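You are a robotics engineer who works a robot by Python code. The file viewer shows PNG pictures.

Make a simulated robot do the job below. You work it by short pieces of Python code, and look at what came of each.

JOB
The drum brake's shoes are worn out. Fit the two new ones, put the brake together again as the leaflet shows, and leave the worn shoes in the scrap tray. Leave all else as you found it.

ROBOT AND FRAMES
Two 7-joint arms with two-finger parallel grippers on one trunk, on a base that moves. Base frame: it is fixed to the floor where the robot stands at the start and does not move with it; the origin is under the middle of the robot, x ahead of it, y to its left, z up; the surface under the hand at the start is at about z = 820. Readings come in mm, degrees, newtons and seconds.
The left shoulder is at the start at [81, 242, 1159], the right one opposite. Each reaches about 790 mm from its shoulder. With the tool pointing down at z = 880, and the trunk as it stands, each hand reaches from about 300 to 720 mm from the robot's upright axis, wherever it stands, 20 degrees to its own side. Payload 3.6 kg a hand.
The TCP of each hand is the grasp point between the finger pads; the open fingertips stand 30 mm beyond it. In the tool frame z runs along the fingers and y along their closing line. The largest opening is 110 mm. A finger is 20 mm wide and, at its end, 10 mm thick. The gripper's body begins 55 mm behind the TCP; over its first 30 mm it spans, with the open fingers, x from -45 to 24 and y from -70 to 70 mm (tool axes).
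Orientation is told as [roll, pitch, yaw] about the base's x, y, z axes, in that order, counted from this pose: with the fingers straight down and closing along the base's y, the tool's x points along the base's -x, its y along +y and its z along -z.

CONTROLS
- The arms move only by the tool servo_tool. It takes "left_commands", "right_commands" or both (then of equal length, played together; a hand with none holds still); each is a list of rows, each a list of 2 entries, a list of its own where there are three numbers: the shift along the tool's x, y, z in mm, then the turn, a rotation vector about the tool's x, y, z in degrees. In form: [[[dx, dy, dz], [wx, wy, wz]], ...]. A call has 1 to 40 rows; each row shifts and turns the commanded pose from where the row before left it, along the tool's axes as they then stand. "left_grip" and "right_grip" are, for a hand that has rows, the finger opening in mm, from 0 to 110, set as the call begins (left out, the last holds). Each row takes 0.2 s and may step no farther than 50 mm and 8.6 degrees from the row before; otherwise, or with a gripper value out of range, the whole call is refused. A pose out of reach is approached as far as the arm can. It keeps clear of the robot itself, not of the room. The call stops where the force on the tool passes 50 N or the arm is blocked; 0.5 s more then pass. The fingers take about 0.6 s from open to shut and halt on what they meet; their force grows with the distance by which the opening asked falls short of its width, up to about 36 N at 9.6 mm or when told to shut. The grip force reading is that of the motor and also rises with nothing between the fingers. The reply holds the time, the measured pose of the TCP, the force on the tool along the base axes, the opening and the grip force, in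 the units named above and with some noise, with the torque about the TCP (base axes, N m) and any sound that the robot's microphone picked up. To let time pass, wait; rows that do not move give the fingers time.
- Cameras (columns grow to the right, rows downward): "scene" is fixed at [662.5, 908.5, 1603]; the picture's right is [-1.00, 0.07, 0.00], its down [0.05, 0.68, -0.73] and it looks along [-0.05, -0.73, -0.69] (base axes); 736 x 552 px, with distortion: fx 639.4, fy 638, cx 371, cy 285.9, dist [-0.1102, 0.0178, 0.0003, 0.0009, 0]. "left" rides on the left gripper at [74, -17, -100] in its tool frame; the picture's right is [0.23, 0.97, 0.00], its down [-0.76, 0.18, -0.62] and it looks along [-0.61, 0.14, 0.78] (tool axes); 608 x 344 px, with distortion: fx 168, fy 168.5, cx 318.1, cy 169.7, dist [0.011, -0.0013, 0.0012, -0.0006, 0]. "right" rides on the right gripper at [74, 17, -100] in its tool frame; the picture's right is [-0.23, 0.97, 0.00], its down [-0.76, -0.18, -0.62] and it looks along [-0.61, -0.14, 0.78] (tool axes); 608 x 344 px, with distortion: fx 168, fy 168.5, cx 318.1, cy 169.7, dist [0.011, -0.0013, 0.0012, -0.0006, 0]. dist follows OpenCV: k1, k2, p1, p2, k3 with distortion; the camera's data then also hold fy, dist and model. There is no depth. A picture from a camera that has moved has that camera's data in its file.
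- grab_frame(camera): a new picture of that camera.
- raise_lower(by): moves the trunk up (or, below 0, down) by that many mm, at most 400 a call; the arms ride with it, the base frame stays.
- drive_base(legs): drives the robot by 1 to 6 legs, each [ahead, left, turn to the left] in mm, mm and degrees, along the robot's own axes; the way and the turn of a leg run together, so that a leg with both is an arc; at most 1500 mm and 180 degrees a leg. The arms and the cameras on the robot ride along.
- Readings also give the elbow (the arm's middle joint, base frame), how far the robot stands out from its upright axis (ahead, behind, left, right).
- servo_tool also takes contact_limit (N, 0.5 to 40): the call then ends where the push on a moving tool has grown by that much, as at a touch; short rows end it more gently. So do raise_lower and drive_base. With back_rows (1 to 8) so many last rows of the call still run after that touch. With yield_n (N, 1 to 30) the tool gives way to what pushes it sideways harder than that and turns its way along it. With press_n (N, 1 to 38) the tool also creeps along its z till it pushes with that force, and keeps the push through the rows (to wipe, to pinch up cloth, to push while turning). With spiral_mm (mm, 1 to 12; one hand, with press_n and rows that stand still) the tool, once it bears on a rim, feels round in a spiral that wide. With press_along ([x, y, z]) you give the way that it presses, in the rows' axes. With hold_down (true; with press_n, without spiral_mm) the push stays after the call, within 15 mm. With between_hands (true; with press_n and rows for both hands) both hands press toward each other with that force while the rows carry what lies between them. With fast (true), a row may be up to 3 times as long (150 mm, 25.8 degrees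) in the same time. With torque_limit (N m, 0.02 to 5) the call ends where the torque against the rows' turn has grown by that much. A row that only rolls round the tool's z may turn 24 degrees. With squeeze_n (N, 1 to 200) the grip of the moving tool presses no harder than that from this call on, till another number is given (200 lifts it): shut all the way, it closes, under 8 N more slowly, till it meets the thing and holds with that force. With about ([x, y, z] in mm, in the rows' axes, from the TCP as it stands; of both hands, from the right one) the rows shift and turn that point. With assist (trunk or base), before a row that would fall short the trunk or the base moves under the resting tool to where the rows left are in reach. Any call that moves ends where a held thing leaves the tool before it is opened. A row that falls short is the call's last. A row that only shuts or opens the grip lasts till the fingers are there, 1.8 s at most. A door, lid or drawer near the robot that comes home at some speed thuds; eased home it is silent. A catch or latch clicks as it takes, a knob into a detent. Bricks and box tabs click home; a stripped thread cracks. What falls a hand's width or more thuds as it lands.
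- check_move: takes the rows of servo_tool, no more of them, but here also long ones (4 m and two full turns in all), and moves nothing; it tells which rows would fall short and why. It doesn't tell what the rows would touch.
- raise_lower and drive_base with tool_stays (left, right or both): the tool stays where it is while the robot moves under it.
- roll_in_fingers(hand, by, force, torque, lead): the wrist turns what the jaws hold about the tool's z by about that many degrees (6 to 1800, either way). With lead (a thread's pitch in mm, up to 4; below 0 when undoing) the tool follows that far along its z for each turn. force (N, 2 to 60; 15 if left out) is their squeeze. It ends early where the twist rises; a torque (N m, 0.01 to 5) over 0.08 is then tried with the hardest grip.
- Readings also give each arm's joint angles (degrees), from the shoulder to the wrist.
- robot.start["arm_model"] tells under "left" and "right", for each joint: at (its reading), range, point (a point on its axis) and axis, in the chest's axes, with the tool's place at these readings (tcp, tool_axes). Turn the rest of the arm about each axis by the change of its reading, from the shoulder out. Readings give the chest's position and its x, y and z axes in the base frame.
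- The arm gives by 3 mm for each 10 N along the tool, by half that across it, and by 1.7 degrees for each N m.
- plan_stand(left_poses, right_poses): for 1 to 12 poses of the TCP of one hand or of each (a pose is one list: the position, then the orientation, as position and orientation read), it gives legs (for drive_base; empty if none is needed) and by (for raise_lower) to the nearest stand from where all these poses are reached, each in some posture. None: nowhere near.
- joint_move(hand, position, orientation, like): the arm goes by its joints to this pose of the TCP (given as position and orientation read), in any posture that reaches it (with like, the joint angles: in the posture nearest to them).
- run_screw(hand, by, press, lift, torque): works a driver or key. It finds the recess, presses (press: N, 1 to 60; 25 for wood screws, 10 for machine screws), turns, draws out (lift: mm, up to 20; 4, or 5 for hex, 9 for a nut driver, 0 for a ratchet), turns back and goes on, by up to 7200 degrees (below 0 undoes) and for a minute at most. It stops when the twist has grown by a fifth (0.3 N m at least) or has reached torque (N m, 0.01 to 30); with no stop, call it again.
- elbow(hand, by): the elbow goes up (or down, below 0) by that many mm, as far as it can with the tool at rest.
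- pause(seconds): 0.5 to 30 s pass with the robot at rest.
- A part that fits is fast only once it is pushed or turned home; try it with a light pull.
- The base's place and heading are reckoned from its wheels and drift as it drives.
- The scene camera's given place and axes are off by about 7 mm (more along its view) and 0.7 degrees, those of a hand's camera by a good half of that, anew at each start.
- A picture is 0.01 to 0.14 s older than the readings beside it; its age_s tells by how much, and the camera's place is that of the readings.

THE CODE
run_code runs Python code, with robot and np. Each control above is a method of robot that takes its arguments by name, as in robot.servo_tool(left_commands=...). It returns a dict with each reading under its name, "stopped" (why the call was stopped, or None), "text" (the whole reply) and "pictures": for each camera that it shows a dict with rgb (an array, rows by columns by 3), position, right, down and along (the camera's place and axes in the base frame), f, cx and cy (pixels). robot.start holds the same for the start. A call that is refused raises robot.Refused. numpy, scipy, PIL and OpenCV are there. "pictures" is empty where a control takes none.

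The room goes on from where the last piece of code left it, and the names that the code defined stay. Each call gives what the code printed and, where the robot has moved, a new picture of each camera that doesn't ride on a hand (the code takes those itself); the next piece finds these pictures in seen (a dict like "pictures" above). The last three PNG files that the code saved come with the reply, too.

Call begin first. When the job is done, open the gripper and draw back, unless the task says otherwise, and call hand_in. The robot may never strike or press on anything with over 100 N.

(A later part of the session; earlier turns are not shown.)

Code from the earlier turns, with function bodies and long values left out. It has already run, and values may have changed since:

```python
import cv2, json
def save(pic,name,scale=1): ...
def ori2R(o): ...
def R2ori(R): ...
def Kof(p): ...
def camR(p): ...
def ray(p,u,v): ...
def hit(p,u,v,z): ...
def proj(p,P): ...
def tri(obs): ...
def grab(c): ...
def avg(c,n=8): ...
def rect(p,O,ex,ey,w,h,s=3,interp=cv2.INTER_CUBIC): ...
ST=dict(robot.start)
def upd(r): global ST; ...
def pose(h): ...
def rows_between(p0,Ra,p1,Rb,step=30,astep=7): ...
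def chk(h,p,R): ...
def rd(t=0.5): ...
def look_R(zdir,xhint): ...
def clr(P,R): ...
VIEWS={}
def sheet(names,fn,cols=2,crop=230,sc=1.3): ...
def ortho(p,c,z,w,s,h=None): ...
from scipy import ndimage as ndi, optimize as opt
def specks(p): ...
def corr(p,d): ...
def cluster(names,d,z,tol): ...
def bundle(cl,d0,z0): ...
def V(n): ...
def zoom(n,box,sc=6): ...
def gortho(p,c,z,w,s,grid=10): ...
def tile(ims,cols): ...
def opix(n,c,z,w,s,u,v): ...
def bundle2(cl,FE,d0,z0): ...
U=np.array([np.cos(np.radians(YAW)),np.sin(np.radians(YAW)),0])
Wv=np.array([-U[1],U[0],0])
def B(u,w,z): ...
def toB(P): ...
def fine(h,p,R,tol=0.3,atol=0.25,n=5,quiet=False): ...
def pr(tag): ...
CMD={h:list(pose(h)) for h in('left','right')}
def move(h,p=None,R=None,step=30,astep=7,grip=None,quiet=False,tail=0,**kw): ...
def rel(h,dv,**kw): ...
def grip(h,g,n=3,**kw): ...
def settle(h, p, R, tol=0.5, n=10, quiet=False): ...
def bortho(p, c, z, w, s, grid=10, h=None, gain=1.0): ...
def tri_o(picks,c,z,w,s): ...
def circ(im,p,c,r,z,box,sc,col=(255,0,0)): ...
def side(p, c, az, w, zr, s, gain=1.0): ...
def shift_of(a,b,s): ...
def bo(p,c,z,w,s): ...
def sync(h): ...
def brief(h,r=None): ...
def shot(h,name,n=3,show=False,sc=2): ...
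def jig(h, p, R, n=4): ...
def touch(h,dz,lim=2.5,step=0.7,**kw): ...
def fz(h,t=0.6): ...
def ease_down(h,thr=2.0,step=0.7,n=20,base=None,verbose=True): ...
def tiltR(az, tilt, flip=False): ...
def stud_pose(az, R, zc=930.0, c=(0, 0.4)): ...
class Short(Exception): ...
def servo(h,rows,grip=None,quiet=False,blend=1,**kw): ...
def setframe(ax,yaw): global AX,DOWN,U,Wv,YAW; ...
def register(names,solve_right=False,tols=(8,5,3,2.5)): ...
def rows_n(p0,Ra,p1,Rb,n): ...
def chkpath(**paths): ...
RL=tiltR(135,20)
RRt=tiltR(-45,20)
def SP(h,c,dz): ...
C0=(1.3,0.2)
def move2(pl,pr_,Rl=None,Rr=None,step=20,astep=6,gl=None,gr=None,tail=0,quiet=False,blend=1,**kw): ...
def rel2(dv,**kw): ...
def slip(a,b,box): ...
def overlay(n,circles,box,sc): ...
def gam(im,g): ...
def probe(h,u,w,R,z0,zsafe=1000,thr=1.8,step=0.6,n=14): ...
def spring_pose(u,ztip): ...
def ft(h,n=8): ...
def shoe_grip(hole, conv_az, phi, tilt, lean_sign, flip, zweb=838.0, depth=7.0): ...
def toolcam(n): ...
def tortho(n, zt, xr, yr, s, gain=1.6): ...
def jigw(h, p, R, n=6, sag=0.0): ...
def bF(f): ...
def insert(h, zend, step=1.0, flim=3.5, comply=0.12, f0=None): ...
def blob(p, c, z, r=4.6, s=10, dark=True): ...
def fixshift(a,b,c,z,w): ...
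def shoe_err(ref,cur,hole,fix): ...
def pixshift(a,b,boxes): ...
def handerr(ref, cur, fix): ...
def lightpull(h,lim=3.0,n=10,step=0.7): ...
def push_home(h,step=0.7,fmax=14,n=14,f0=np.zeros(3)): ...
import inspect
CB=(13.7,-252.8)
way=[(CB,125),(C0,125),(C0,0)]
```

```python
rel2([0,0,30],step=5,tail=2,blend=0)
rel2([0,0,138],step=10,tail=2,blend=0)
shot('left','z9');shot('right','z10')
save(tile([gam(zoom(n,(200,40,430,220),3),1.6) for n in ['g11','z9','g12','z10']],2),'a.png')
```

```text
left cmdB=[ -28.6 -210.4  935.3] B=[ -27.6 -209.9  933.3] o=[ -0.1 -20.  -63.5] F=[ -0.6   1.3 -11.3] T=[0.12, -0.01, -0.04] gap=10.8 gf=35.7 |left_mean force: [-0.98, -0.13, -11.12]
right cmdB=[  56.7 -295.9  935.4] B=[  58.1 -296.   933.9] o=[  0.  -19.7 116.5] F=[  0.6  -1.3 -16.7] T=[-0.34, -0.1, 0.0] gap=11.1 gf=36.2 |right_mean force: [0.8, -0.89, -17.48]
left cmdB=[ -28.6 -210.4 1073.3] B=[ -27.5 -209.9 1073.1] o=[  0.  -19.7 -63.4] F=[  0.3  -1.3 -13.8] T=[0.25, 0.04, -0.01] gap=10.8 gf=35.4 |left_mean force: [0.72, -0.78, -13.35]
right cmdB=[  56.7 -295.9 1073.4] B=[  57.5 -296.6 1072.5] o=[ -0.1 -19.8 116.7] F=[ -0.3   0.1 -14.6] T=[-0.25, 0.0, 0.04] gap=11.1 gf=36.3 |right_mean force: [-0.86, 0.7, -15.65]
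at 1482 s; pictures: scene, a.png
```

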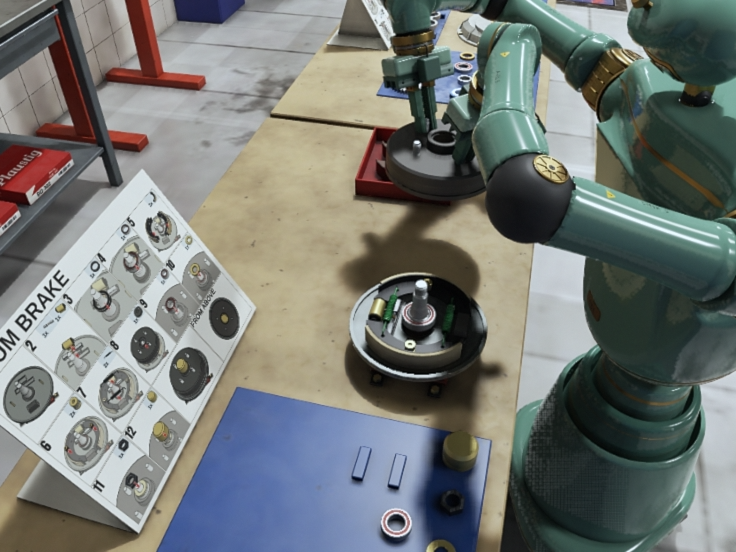

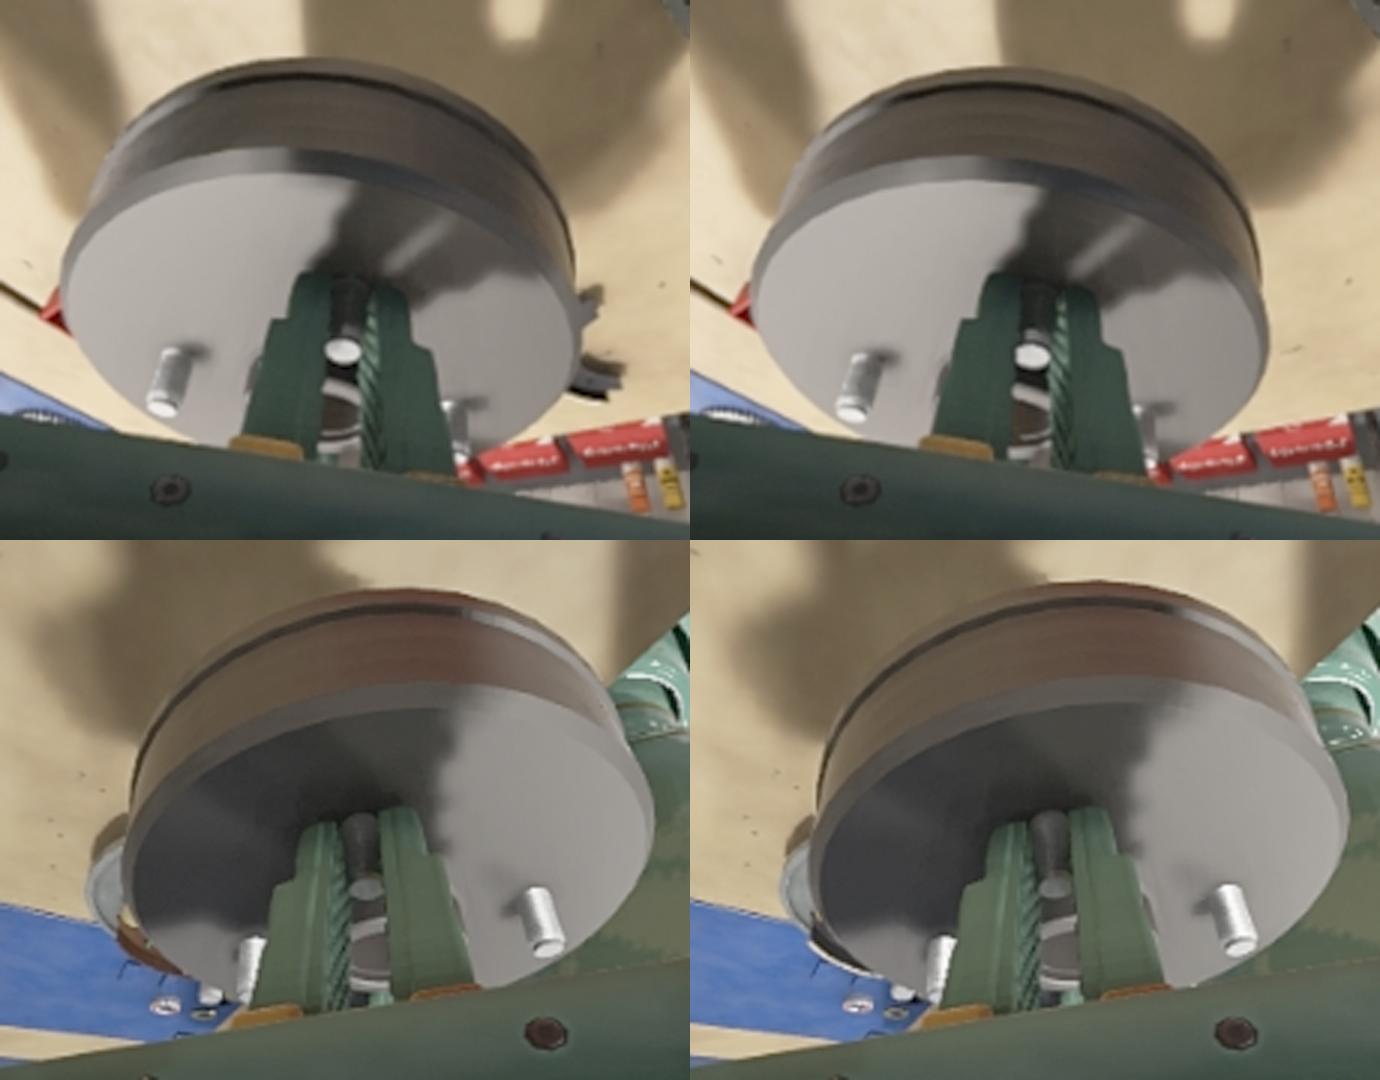

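```python
dv=(C0[0]-CB[0])*U+(C0[1]-CB[1])*Wv
rel2(dv,step=12,tail=2,blend=0)
shot('left','z11');shot('right','z12')
save(tile([gam(zoom(n,(200,20,430,220),3),1.6) for n in ['g9','z11','g10','z12']],2),'a.png')
save(tile([gam(zoom(n,(200,20,430,220),3),1.6) for n in ['g7','g5','g8','g6']],2),'b.png')
```

```text
left cmdB=[ -41.    42.6 1073.3] B=[ -39.6   42.9 1071.3] o=[ -0.1 -20.2 -63.6] F=[ -2.3   0.8 -13. ] T=[-0.03, -0.08, -0.03] gap=10.8 gf=36.3 |left_mean force: [-1.86, 1.97, -13.0]
right cmdB=[  44.3  -42.9 1073.4] B=[  45.   -43.5 1073.8] o=[  0.  -19.9 116.3] F=[  2.2  -1.6 -16.7] T=[-0.13, 0.03, -0.1] gap=11.1 gf=35.8 |right_mean force: [1.72, -1.23, -16.19]
at 1488 s; pictures: scene, a.png, b.png
```

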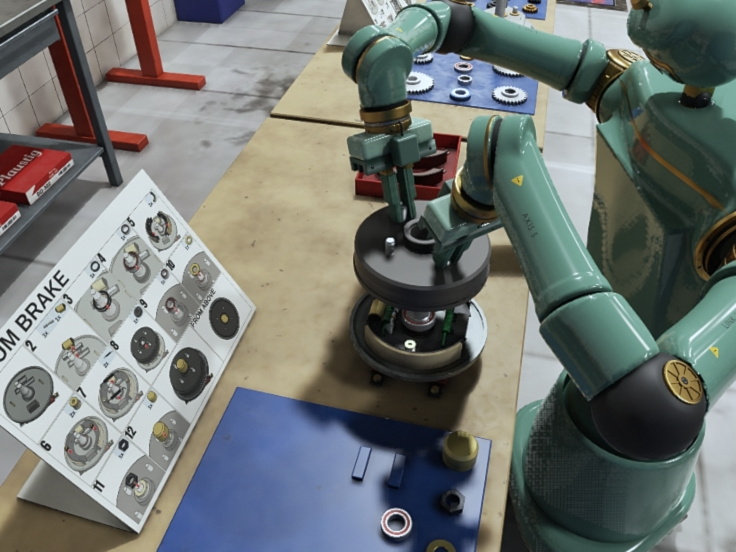

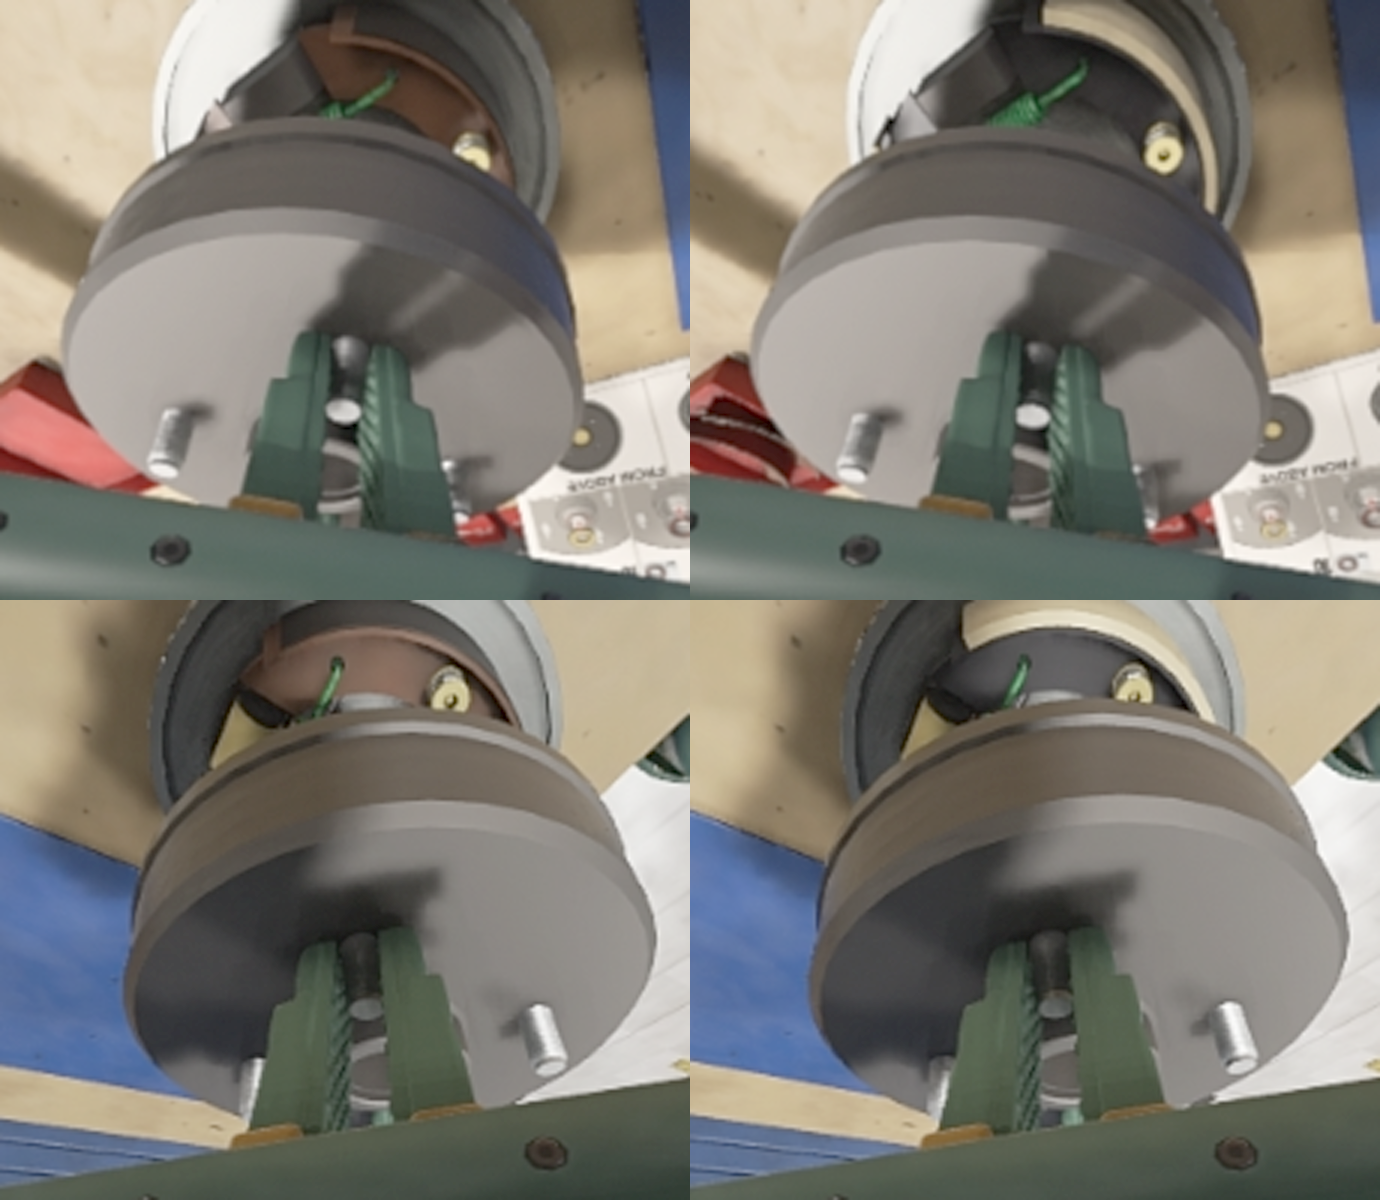

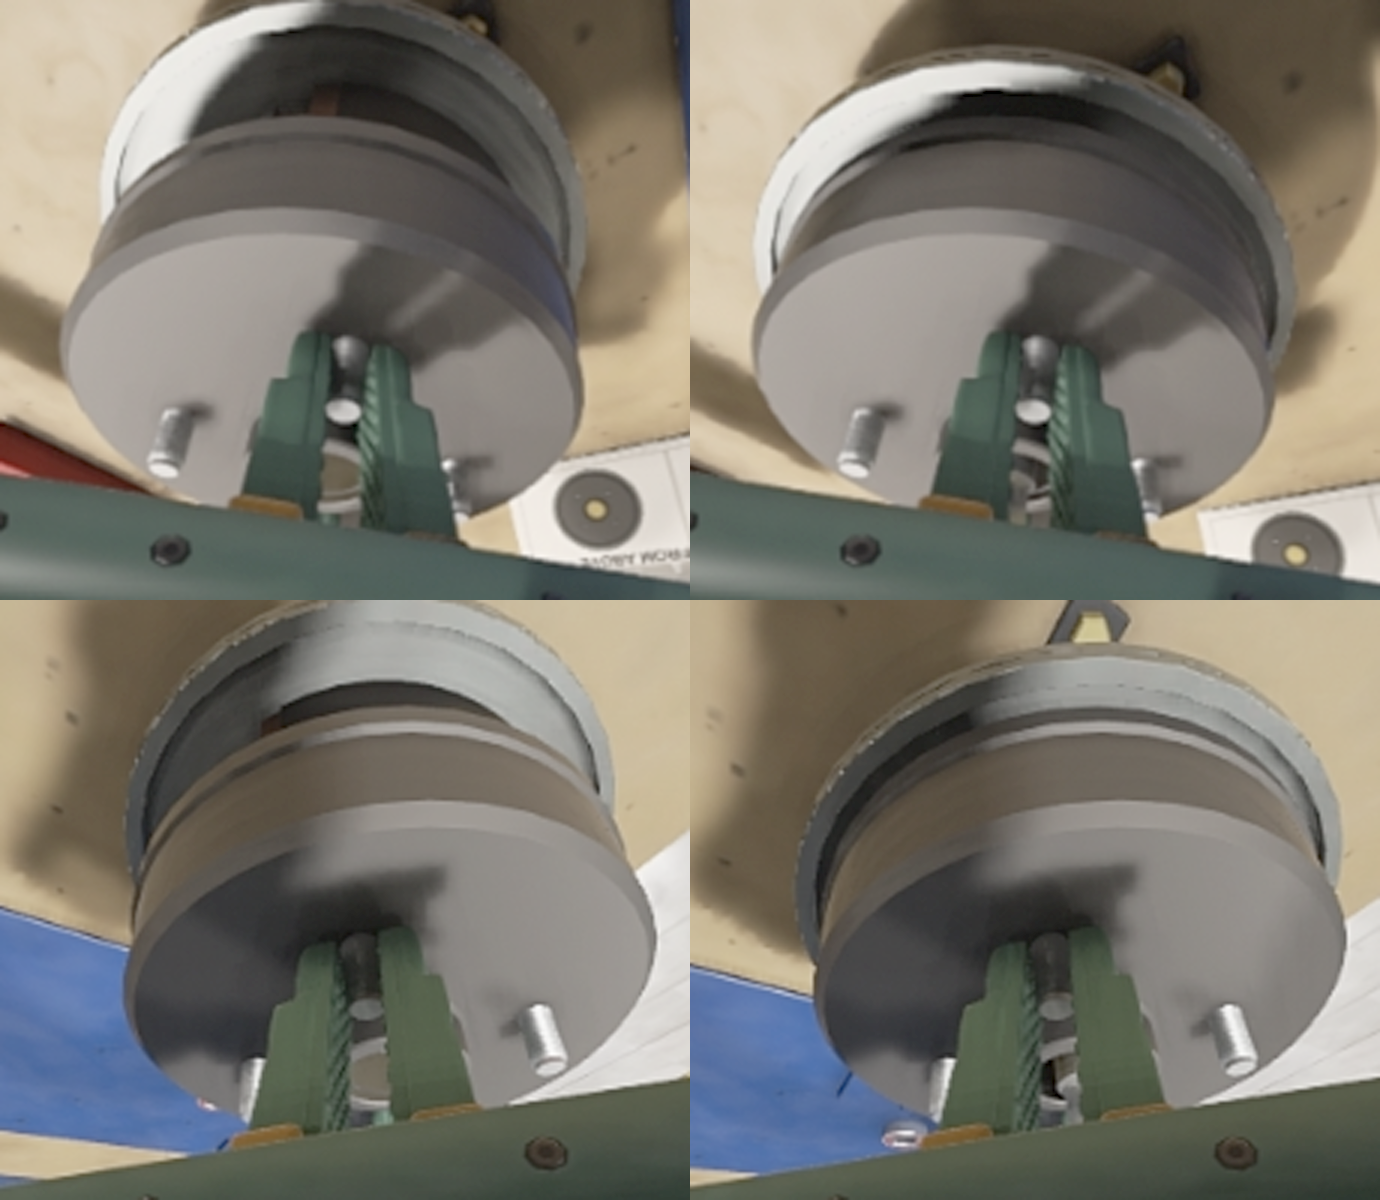

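```python
rel2([0,0,-35],step=7,tail=1,blend=0,quiet=True)
rel2([0,0,-43],step=4,tail=2,blend=0,contact_limit=8)
shot('left','z13',n=5);shot('right','z14',n=5)
def polar(p,c,z,r0,r1,a0,a1,s=5,sa=2):
    az=np.radians(np.arange(a0,a1,1/sa));rr=np.arange(r1,r0,-1/s)
    A,Rr=np.meshgrid(az,rr)
    P=np.array(B(c[0],c[1],z))[None,None]+Rr[...,None]*(np.cos(A)[...,None]*U+np.sin(A)[...,None]*Wv)
    return P
```

```text
left cmdB=[-41.   42.6 995.3] B=[-41.   42.  993.9] o=[ -0.2 -20.2 -63.1] F=[ -0.4   6.  -13.6] T=[0.09, -0.05, 0.16] gap=10.8 gf=35.8 |left_mean force: [-0.4, 5.28, -13.17]
right cmdB=[ 44.3 -42.9 995.4] B=[ 45.7 -43.4 996.6] o=[  0.1 -19.9 116.8] F=[  0.4  -6.3 -15.3] T=[-0.13, 0.01, 0.2] gap=11.1 gf=35.4 |right_mean force: [0.38, -5.01, -16.07]
at 1494 s; pictures: scene
```

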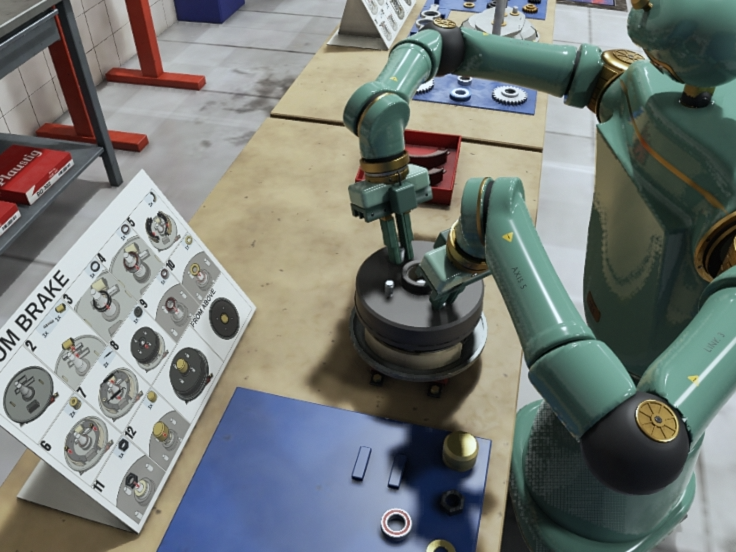

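```python
def samp(p,P):
    Pc=(P-p['position'])@camR(p)
    z=np.maximum(Pc[...,2],1e-3)
    x=Pc[...,0]/z;y=Pc[...,1]/z
    k1,k2,p1,p2,k3=p['dist'];r2=x*x+y*y;f=1+k1*r2+k2*r2*r2
    xd=x*f+2*p1*x*y+p2*(r2+2*x*x);yd=y*f+p1*(r2+2*y*y)+2*p2*x*y
    u=xd*p['f']+p['cx'];v=yd*p['fy']+p['cy']
    return cv2.remap(p['rgb'],u.astype(np.float32),v.astype(np.float32),cv2.INTER_CUBIC)
def pol(n,c,z,r0,r1,a0,a1,s=6,sa=3):
    im=gam(samp(V(n),polar(None,c,z,r0,r1,a0,a1,s,sa)),1.5).copy()
    for k in range(int(r0/5+1)*5,int(r1),5):
        v=int((r1-k)*s);cv2.line(im,(0,v),(8,v),(255,0,0),1);cv2.putText(im,str(k),(9,v+4),0,0.4,(255,0,0),1)
    cv2.putText(im,n,(60,14),0,0.5,(255,0,0),1)
    return im
ims=[]
for a,b in [('g3','g4'),('g7','g8'),('z13','z14')]:
    ims+=[pol(a,C0,873,85,125,135-120,135+120),pol(b,C0,873,85,125,-45-120,-45+120)]
save(tile(ims,2),'a.png')
ims=[]
for a,b,dz in [('g3','g4',0),('g7','g8',44),('z13','z14',47)]:
    ims+=[pol(a,C0,914.8+dz,75,115,135-120,135+120),pol(b,C0,914.8+dz,75,115,-45-120,-45+120)]
save(tile(ims,2),'b.png')
```

```text
at 1494 s; pictures: a.png, b.png
```

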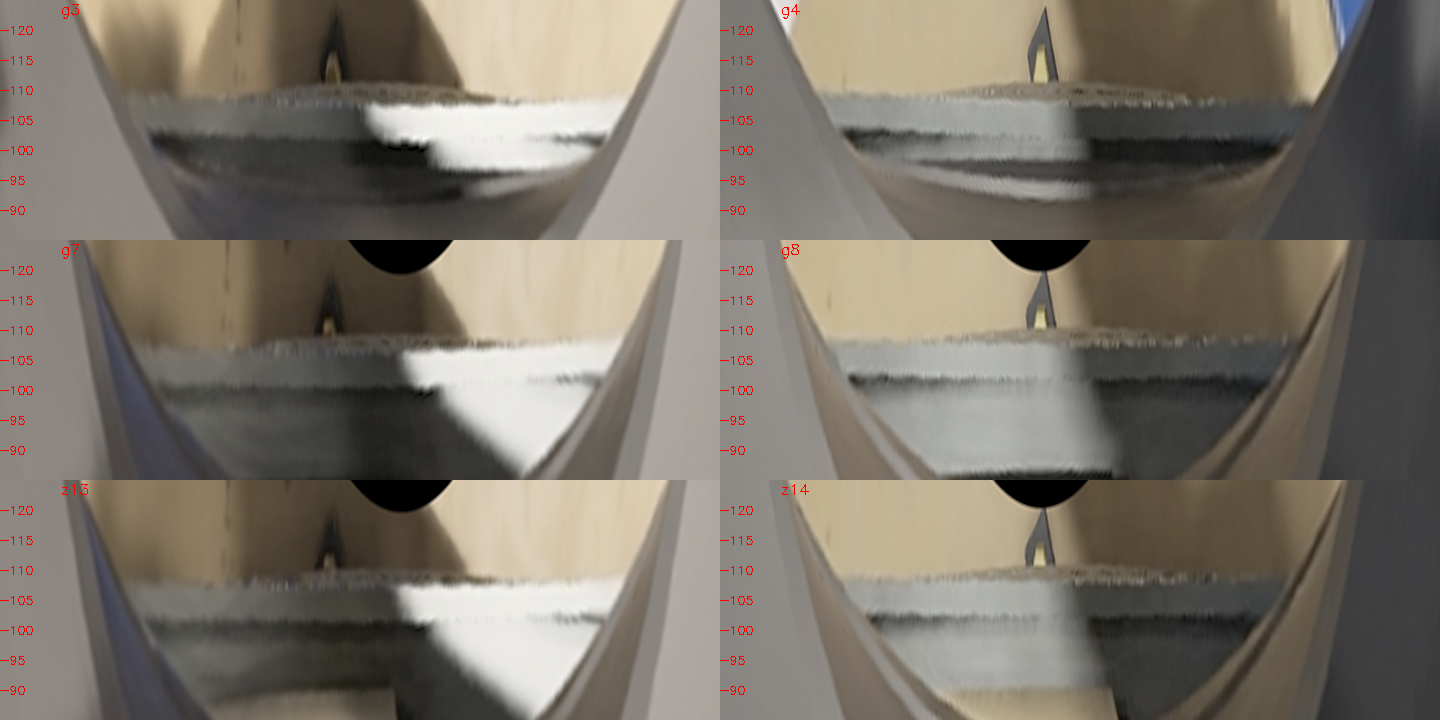

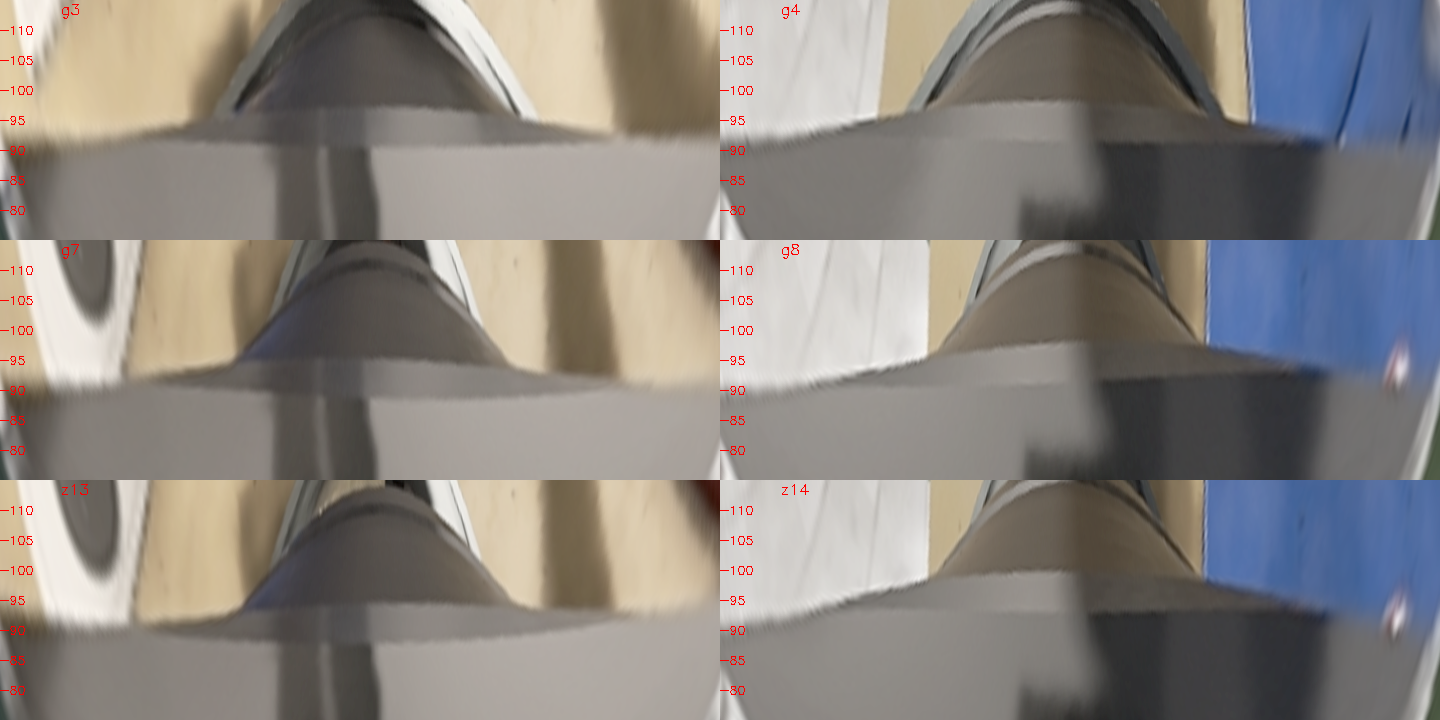

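```python
from scipy.optimize import least_squares
def edges(n,c,z,r,azs,win=2.2,sign=0,thr=0.012):
    # rays (bench frame) through the strongest radial edge near the circle
    p=V(n);out=[]
    for a in azs:
        P=polar(None,c,z,r-win-1,r+win+1,a-2,a+2.01,10,1)
        im=np.log(samp(p,P).astype(float)+12).mean(1)
        g=ndi.gaussian_filter1d(im,3.5,axis=0,order=1)*10
        m=np.linalg.norm(g,axis=1)/1.73
        if sign: m=m*(np.sign(g.sum(1))==sign)
        m[:10]=0;m[-10:]=0
        i=int(np.argmax(m))
        if m[i]<thr or i<=10 or i>=len(m)-11: continue
        rr=r+win+1-i/10
        out.append((a,rr,m[i]))
    return np.array(out)
def rfit(e,fixr=None):
    a=np.radians(e[:,0])
    if fixr is None:
        f=lambda x:x[0]+x[1]*np.cos(a)+x[2]*np.sin(a)-e[:,1];s=least_squares(f,[e[:,1].mean(),0,0],loss='soft_l1',f_scale=0.2)
        return s.x,np.median(np.abs(s.fun))
    f=lambda x:fixr+x[0]*np.cos(a)+x[1]*np.sin(a)-e[:,1];s=least_squares(f,[0,0],loss='soft_l1',f_scale=0.2)
    return s.x,np.median(np.abs(s.fun))
def ring(n,z,r,span,c=C0,win=2.2,fixr=True,it=2):
    a0=135 if VIEWS[n]['hand']=='left' else -45
    c=np.array(c,float)
    for k in range(it):
        e=edges(n,c,z,r,np.arange(a0-span,a0+span+1,3),win=win if k==0 else 1.5)
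        x,res=rfit(e,r if fixr else None)
        c=c+x[-2:]
        if not fixr:r=x[0]
    return c.round(2),round(r,2),round(res,2),len(e)
for n,dz in [('g3',0),('g4',0),('g5',4),('g6',4),('g7',44),('g8',44),('z13',47),('z14',47)]:
    c0=np.array(C0)+(np.array([1.5,-1.5]) if dz>40 else 0)
    print(n,'plate',ring(n,873,108.3,66,fixr=True),'inner',ring(n,873,102.2,60),'face',ring(n,914.8+dz,91.4,100,c=c0),ring(n,914.8+dz,91.4,100,c=c0,fixr=False))
```

```text
g3 plate (array([2.05, 0.68]), 108.3, np.float64(0.24), 42) inner (array([1.8 , 0.21]), 102.2, np.float64(0.23), 38) face (array([ 1.92, -0.15]), 91.4, np.float64(0.19), 62) (array([ 2.68, -0.84]), np.float64(92.26), np.float64(0.1), 61)
g4 plate (array([ 0.37, -0.38]), 108.3, np.float64(0.27), 45) inner (array([ 0.8 , -0.38]), 102.2, np.float64(0.11), 40) face (array([ 1.11, -0.33]), 91.4, np.float64(0.22), 60) (array([0.34, 0.34]), np.float64(92.24), np.float64(0.09), 61)
g5 plate (array([ 2.77, -0.06]), 108.3, np.float64(0.16), 41) inner (array([ 2.29, -0.5 ]), 102.2, np.float64(0.31), 40) face (array([ 3.19, -0.68]), 91.4, np.float64(0.33), 44) (array([ 3.5 , -1.66]), np.float64(92.4), np.float64(0.26), 47)
g6 plate (array([0.13, 0.12]), 108.3, np.float64(0.23), 44) inner (array([0.59, 0.19]), 102.2, np.float64(0.16), 41) face (array([1.94, 0.44]), 91.4, np.float64(0.27), 61) (array([0.86, 1.33]), np.float64(92.54), np.float64(0.1), 63)
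g7 plate (array([ 2.48, -1.08]), 108.3, np.float64(0.18), 38) inner (array([ 1.95, -1.41]), 102.2, np.float64(0.2), 41) face (array([ 3.9 , -0.99]), 91.4, np.float64(0.09), 56) (array([ 3.62, -0.87]), np.float64(91.16), np.float64(0.11), 59)
g8 plate (array([0.59, 0.44]), 108.3, np.float64(0.17), 44) inner (array([1.16, 0.32]), 102.2, np.float64(0.1), 40) face (array([2.61, 1.1 ]), 91.4, np.float64(0.22), 63) (array([1.7 , 1.69]), np.float64(92.3), np.float64(0.12), 60)
z13 plate (array([ 1.94, -0.27]), 108.3, np.float64(0.25), 42) inner (array([ 1.4 , -0.54]), 102.2, np.float64(0.21), 41) face (array([ 3.64, -2.69]), 91.4, np.float64(0.13), 60) (array([ 3.63, -2.65]), np.float64(91.37), np.float64(0.13), 62)
z14 plate (array([0.94, 0.12]), 108.3, np.float64(0.2), 44) inner (array([ 1.47, -0.05]), 102.2, np.float64(0.1), 40) face (array([ 3.35, -0.62]), 91.4, np.float64(0.45), 56) (array([1.08, 0.23]), np.float64(93.41), np.float64(0.2), 63)
at 1494 s; pictures: none, as the robot has not moved
```

```python
d=-1.8*U+1.2*Wv
move2(CMD['left'][0]+d+[0,0.5,-5.5],CMD['right'][0]+d+[0,-0.5,-6.5],step=2,tail=3,blend=0,contact_limit=6)
shot('left','z15',n=5);shot('right','z16',n=5)
def dzof(n): return VIEWS[n]['tcp'][2]-948.65
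for n in ['g3','g4','z13','z14','z15','z16']:
    dz=dzof(n)+(1 if n in('z14','z16') else 0)
    c0=np.array(C0)+(np.array([1.5,-1.5]) if n in('z13','z14') else 0)
    print(n,round(dz,1),'inner',ring(n,873,102.2,60),'face',ring(n,914.8+dz,92.25,100,c=c0),ring(n,914.8+dz,92.25,100,c=c0,fixr=False))
ims=[]
for a,b in [('g3','g4'),('g5','g6'),('z13','z14'),('z15','z16')]:
    ims+=[pol(a,C0,873.3+dzof(a),88,112,135-120,135+120,s=9),pol(b,C0,873.3+dzof(b)+(b[0]=='z'),88,112,-45-120,-45+120,s=9)]
save(tile(ims,2),'a.png')
```

```text
left cmdB=[-43.   44.3 989.8] B=[-42.5  44.1 988.6] o=[ -0.1 -20.  -63.5] F=[ -1.2   0.2 -13.7] T=[0.07, -0.08, -0.02] gap=10.8 gf=36.0 |left_mean force: [-0.1, -0.21, -14.15]
right cmdB=[ 42.7 -42.2 988.9] B=[ 43.2 -42.4 990.9] o=[  0.  -20.  116.4] F=[  1.1   0.3 -15.6] T=[-0.11, 0.08, -0.06] gap=11.1 gf=36.0 |right_mean force: [0.31, 0.38, -15.33]
g3 0.0 inner (array([1.8 , 0.21]), 102.2, np.float64(0.23), 38) face (array([ 2.65, -0.82]), 92.25, np.float64(0.12), 61) (array([ 2.76, -0.91]), np.float64(92.36), np.float64(0.11), 61)
g4 -0.0 inner (array([ 0.8 , -0.38]), 102.2, np.float64(0.11), 40) face (array([0.31, 0.36]), 92.25, np.float64(0.09), 62) (array([0.26, 0.42]), np.float64(92.32), np.float64(0.1), 62)
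z13 45.6 inner (array([ 1.4 , -0.54]), 102.2, np.float64(0.21), 41) face (array([0.95, 0.27]), 92.25, np.float64(0.24), 28) (array([0.99, 0.19]), np.float64(92.21), np.float64(0.14), 23)
z14 49.1 inner (array([ 1.47, -0.05]), 102.2, np.float64(0.1), 40) face (array([ 2.62, -1.65]), 92.25, np.float64(0.11), 59) (array([ 3.19, -2.24]), np.float64(91.58), np.float64(0.21), 62)
z15 40.8 inner (array([1.85, 0.18]), 102.2, np.float64(0.22), 41) face (array([ 2.9 , -1.46]), 92.25, np.float64(0.42), 37) (array([ 4.01, -2.5 ]), np.float64(93.21), np.float64(0.11), 58)
z16 43.0 inner (array([ 1.53, -0.48]), 102.2, np.float64(0.11), 40) face (array([ 0.52, -0.8 ]), 92.25, np.float64(0.11), 58) (array([ 1.1 , -1.43]), np.float64(91.55), np.float64(0.19), 62)
at 1497 s; pictures: scene, a.png
```

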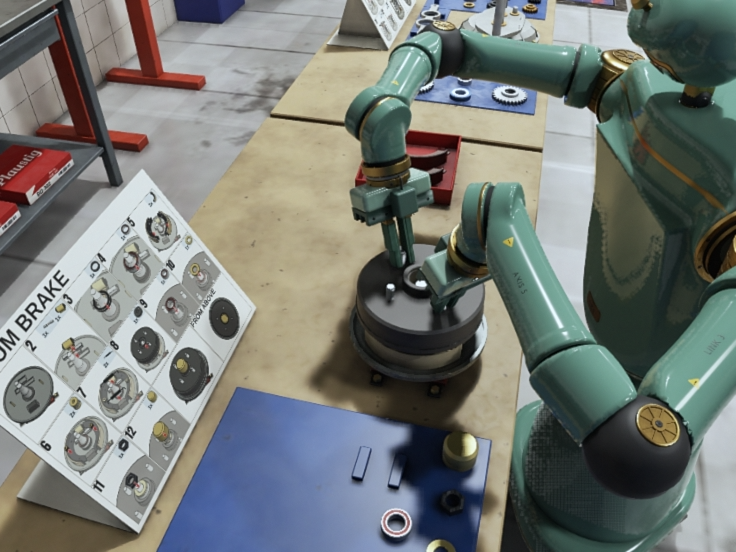

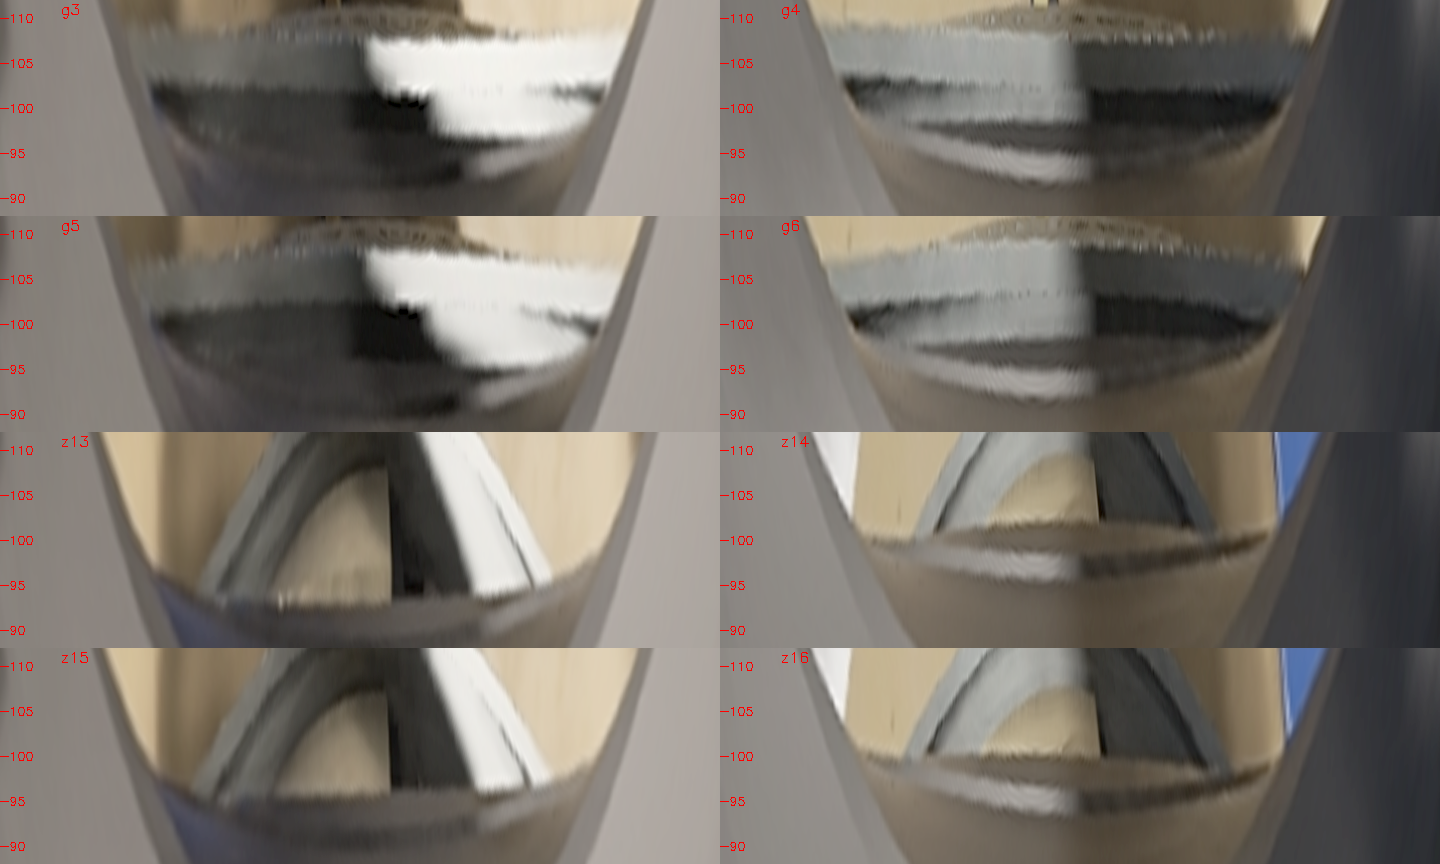

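```python
def imshift(a,b,box):
    x0,y0,x1,y1=box
    def f(n):
        g=np.log(VIEWS[n]['rgb'].astype(np.float32).mean(2)+12);g=cv2.resize(g,None,fx=4,fy=4,interpolation=cv2.INTER_CUBIC)
        return ndi.gaussian_gradient_magnitude(g,3).astype(np.float32)
    A,Bb=f(a),f(b);T=A[y0*4:y1*4,x0*4:x1*4];S=Bb[y0*4-16:y1*4+16,x0*4-16:x1*4+16]
    m=cv2.matchTemplate(S,T,cv2.TM_CCOEFF_NORMED);j,i=np.unravel_index(m.argmax(),m.shape)
    return ((i-16)/4,(j-16)/4,round(float(m.max()),2))
for b in ['g3','g7','z7','z9','z13','z15']:
    print(b,'edge',imshift('z5',b,(262,88,292,108)),'studL',imshift('z5',b,(245,152,266,182)),'held',imshift('z5',b,(308,150,321,164)))
for b in ['g4','g8','z8','z10','z14','z16']:
    print(b,'edge',imshift('z6',b,(350,82,395,104)),'studR',imshift('z6',b,(370,152,392,182)))
save(tile([gam(zoom(n,(230,50,400,200),4),1.6) for n in ['z5','z15','z6','z16']],2),'a.png')
```

```text
g3 edge (np.float64(2.5), np.float64(-2.5), 0.78) studL (np.float64(1.25), np.float64(-1.0), 0.72) held (np.float64(0.5), np.float64(-2.0), 0.85)
g7 edge (np.float64(2.0), np.float64(-2.5), 0.81) studL (np.float64(-0.25), np.float64(2.75), 0.75) held (np.float64(0.5), np.float64(-2.0), 0.85)
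z7 edge (np.float64(0.25), np.float64(0.0), 1.0) studL (np.float64(0.0), np.float64(0.25), 0.98) held (np.float64(0.0), np.float64(-0.25), 0.98)
z9 edge (np.float64(2.25), np.float64(-0.25), 0.93) studL (np.float64(0.5), np.float64(0.75), 0.77) held (np.float64(0.0), np.float64(-0.25), 0.97)
z13 edge (np.float64(1.5), np.float64(0.0), 0.83) studL (np.float64(0.5), np.float64(1.25), 0.92) held (np.float64(0.25), np.float64(-0.25), 0.88)
z15 edge (np.float64(1.5), np.float64(0.0), 0.83) studL (np.float64(1.0), np.float64(1.0), 0.81) held (np.float64(0.0), np.float64(-0.5), 0.88)
g4 edge (np.float64(1.0), np.float64(1.5), 0.89) studR (np.float64(0.5), np.float64(-0.75), 0.83)
g8 edge (np.float64(0.75), np.float64(1.5), 0.88) studR (np.float64(0.25), np.float64(-0.75), 0.83)
z8 edge (np.float64(0.25), np.float64(0.0), 0.99) studR (np.float64(0.0), np.float64(-0.25), 0.87)
z10 edge (np.float64(0.75), np.float64(0.0), 0.89) studR (np.float64(0.25), np.float64(-0.75), 0.82)
z14 edge (np.float64(1.5), np.float64(-0.25), 0.87) studR (np.float64(0.75), np.float64(-1.5), 0.84)
z16 edge (np.float64(1.5), np.float64(-0.25), 0.87) studR (np.float64(0.75), np.float64(-1.5), 0.84)
at 1497 s; pictures: a.png
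```

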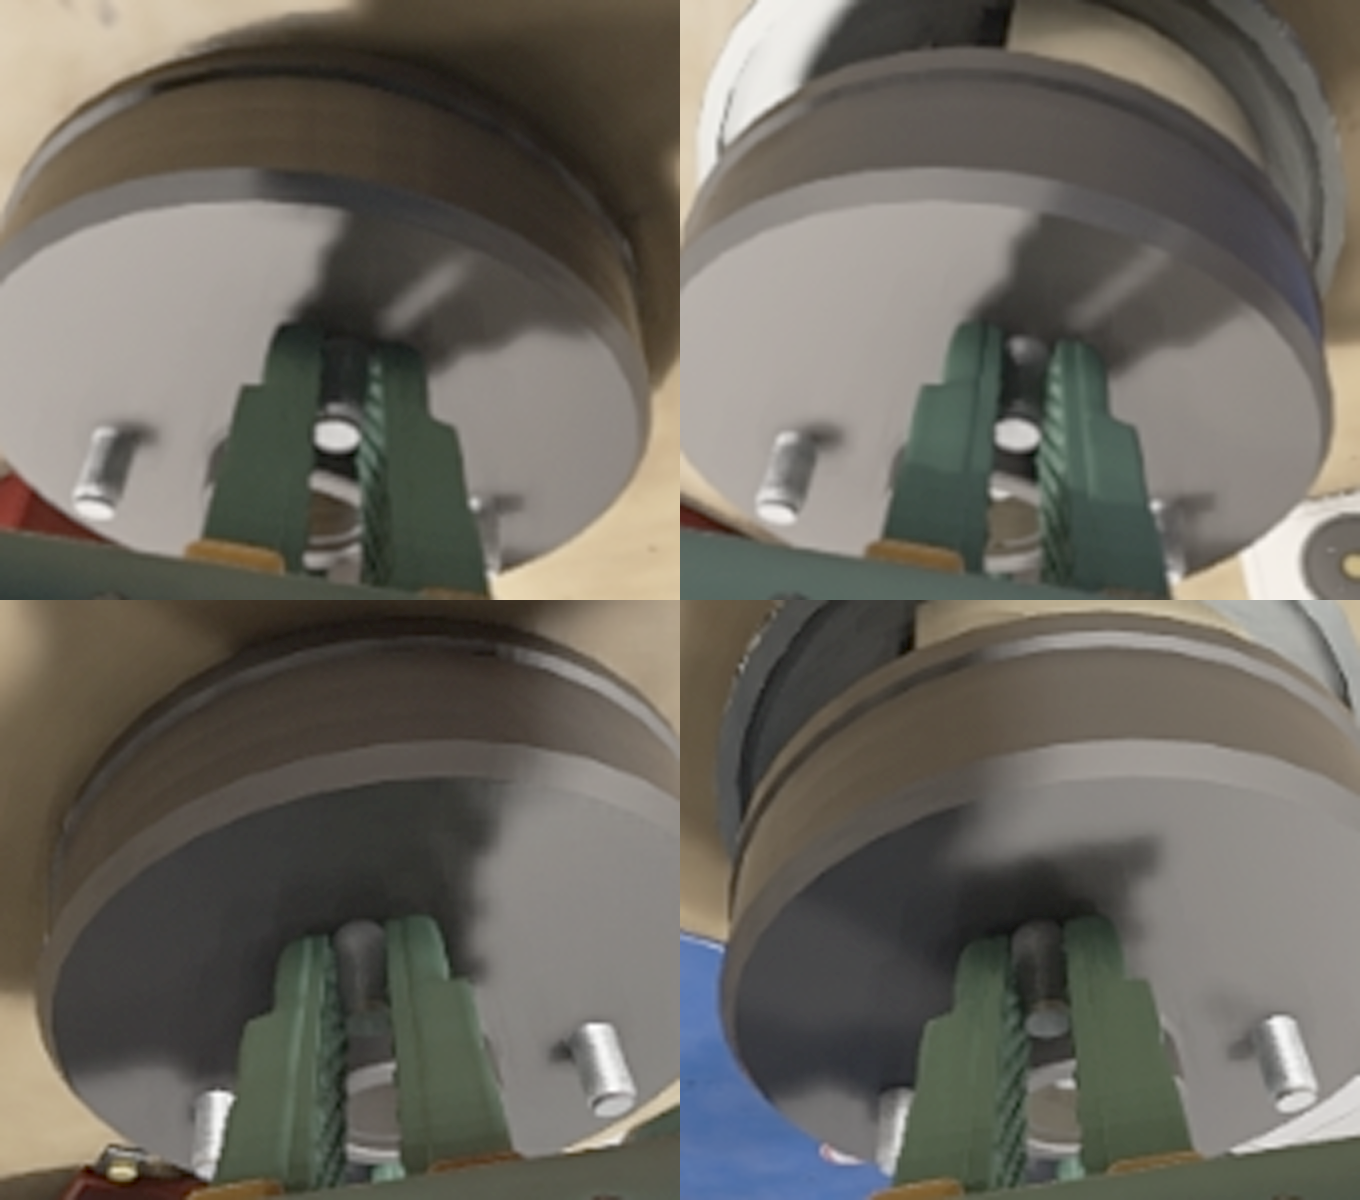

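```python
def wrench2():
    Fl=np.array(ST['left_mean force']);Fr=np.array(ST['right_mean force'])
    pl,pr=CMD['left'][0],CMD['right'][0];c=(pl+pr)/2
    T=np.array(ST['left_torque'])+np.array(ST['right_torque'])+np.cross(pl-c,Fl)/1000+np.cross(pr-c,Fr)/1000
    return Fl+Fr,T,Fl,Fr
def insert2(dzend,step=1.5,flim=4,comply=0.08,F0=np.array([0,0,-29.2])):
    while True:
        dz=(CMD['left'][0][2]+CMD['right'][0][2])/2-948.3
        if dz<=dzend+1e-3:return True
        F,T,Fl,Fr=wrench2();f=F-F0
        lat=np.array([f[0],f[1],0]);lat=lat*comply if np.linalg.norm(lat)>1.5 else lat*0
        r=rel2(lat+[0,0,-min(step,dz-dzend)],tail=2,blend=0,quiet=True)
        F,T,Fl,Fr=wrench2();f=F-F0
        print('  dz',round(dz-min(step,dz-dzend),1),toB((CMD['left'][0]+CMD['right'][0])/2)[:2].round(1),ST['left_position'][2],ST['right_position'][2],'F',bF(f),'T',bF(T*100),'L',bF(Fl),r.get('heard',''))
        if f[2]>flim or r['stopped']:return False
rel2(0.8*Wv,tail=2,blend=0,quiet=True)
print(insert2(22))
shot('left','z17',n=3);shot('right','z18',n=3)
save(tile([gam(zoom(n,(200,20,430,220),3),1.6) for n in ['z17','z18']],2),'a.png')
```

```text
dz 39.5 [-0.2  1.8] 987.9 988.2 F [-0.2  0.3 -0.6] T [ 9.1  2.  10.1] L [ -2.1   1.7 -14.5] 
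  dz 38.0 [-0.2  1.8] 986.4 985.5 F [ 0.3 -0.2 -0.7] T [ 7.4  6.1 -3. ] L [ -1.1   0.3 -15. ] 
  dz 36.5 [-0.2  1.8] 984.0 985.5 F [-0.1 -0.1 -0.3] T [ 3.5 -2.4 -1.6] L [ -2.3  -0.3 -14.6] 
  dz 35.0 [-0.2  1.8] 981.6 985.0 F [-0.   0.5 -0.7] T [ 0.   6.7 -3.7] L [ -2.6   0.6 -14.3] 
  dz 33.5 [-0.2  1.8] 982.4 982.6 F [ 0.3  0.4 -0.5] T [0.1 9.4 8.5] L [ -1.5  -0.  -14.1] 
  dz 32.0 [-0.2  1.8] 980.0 981.1 F [ 0.3 -0.4 -0.9] T [ 3.4  4.  -2.3] L [ -1.4  -0.2 -15.1] 
  dz 30.5 [-0.2  1.8] 978.6 979.0 F [-0.4 -0.2 -0.5] T [ 0.3  1.9 -1.8] L [ -1.7  -0.5 -14.2] 
  dz 29.0 [-0.2  1.8] 976.6 978.4 F [ 0.1  0.2 -0.4] T [ 5.4  5.3 -3.1] L [ -0.3  -0.  -13.6] 
  dz 27.5 [-0.2  1.8] 975.2 976.5 F [-0.4  0.4  0. ] T [ 1.  12.3  0.6] L [ -2.3   1.8 -14.3] 
  dz 26.0 [-0.2  1.8] 973.2 974.6 F [-0.   0.1  0.1] T [ 5.1  4.3 -2.3] L [ -2.4   1.7 -13.8] 
  dz 24.5 [-0.2  1.8] 971.6 973.2 F [ 0.4  0.4 -0.5] T [4.8 3.1 0.9] L [ -1.1   2.5 -15.1] 
  dz 23.0 [-0.2  1.8] 970.1 970.7 F [-0.1 -0.6 -0.3] T [13.  13.1 -0.9] L [ -1.9   2.  -14.3] 
  dz 22.0 [-0.2  1.8] 970.2 972.0 F [-0.2 -0.4 -0.6] T [ 7.8  4.1 -4.6] L [ -1.7   2.1 -14.8] 
True
at 1508 s; pictures: scene, a.png
```

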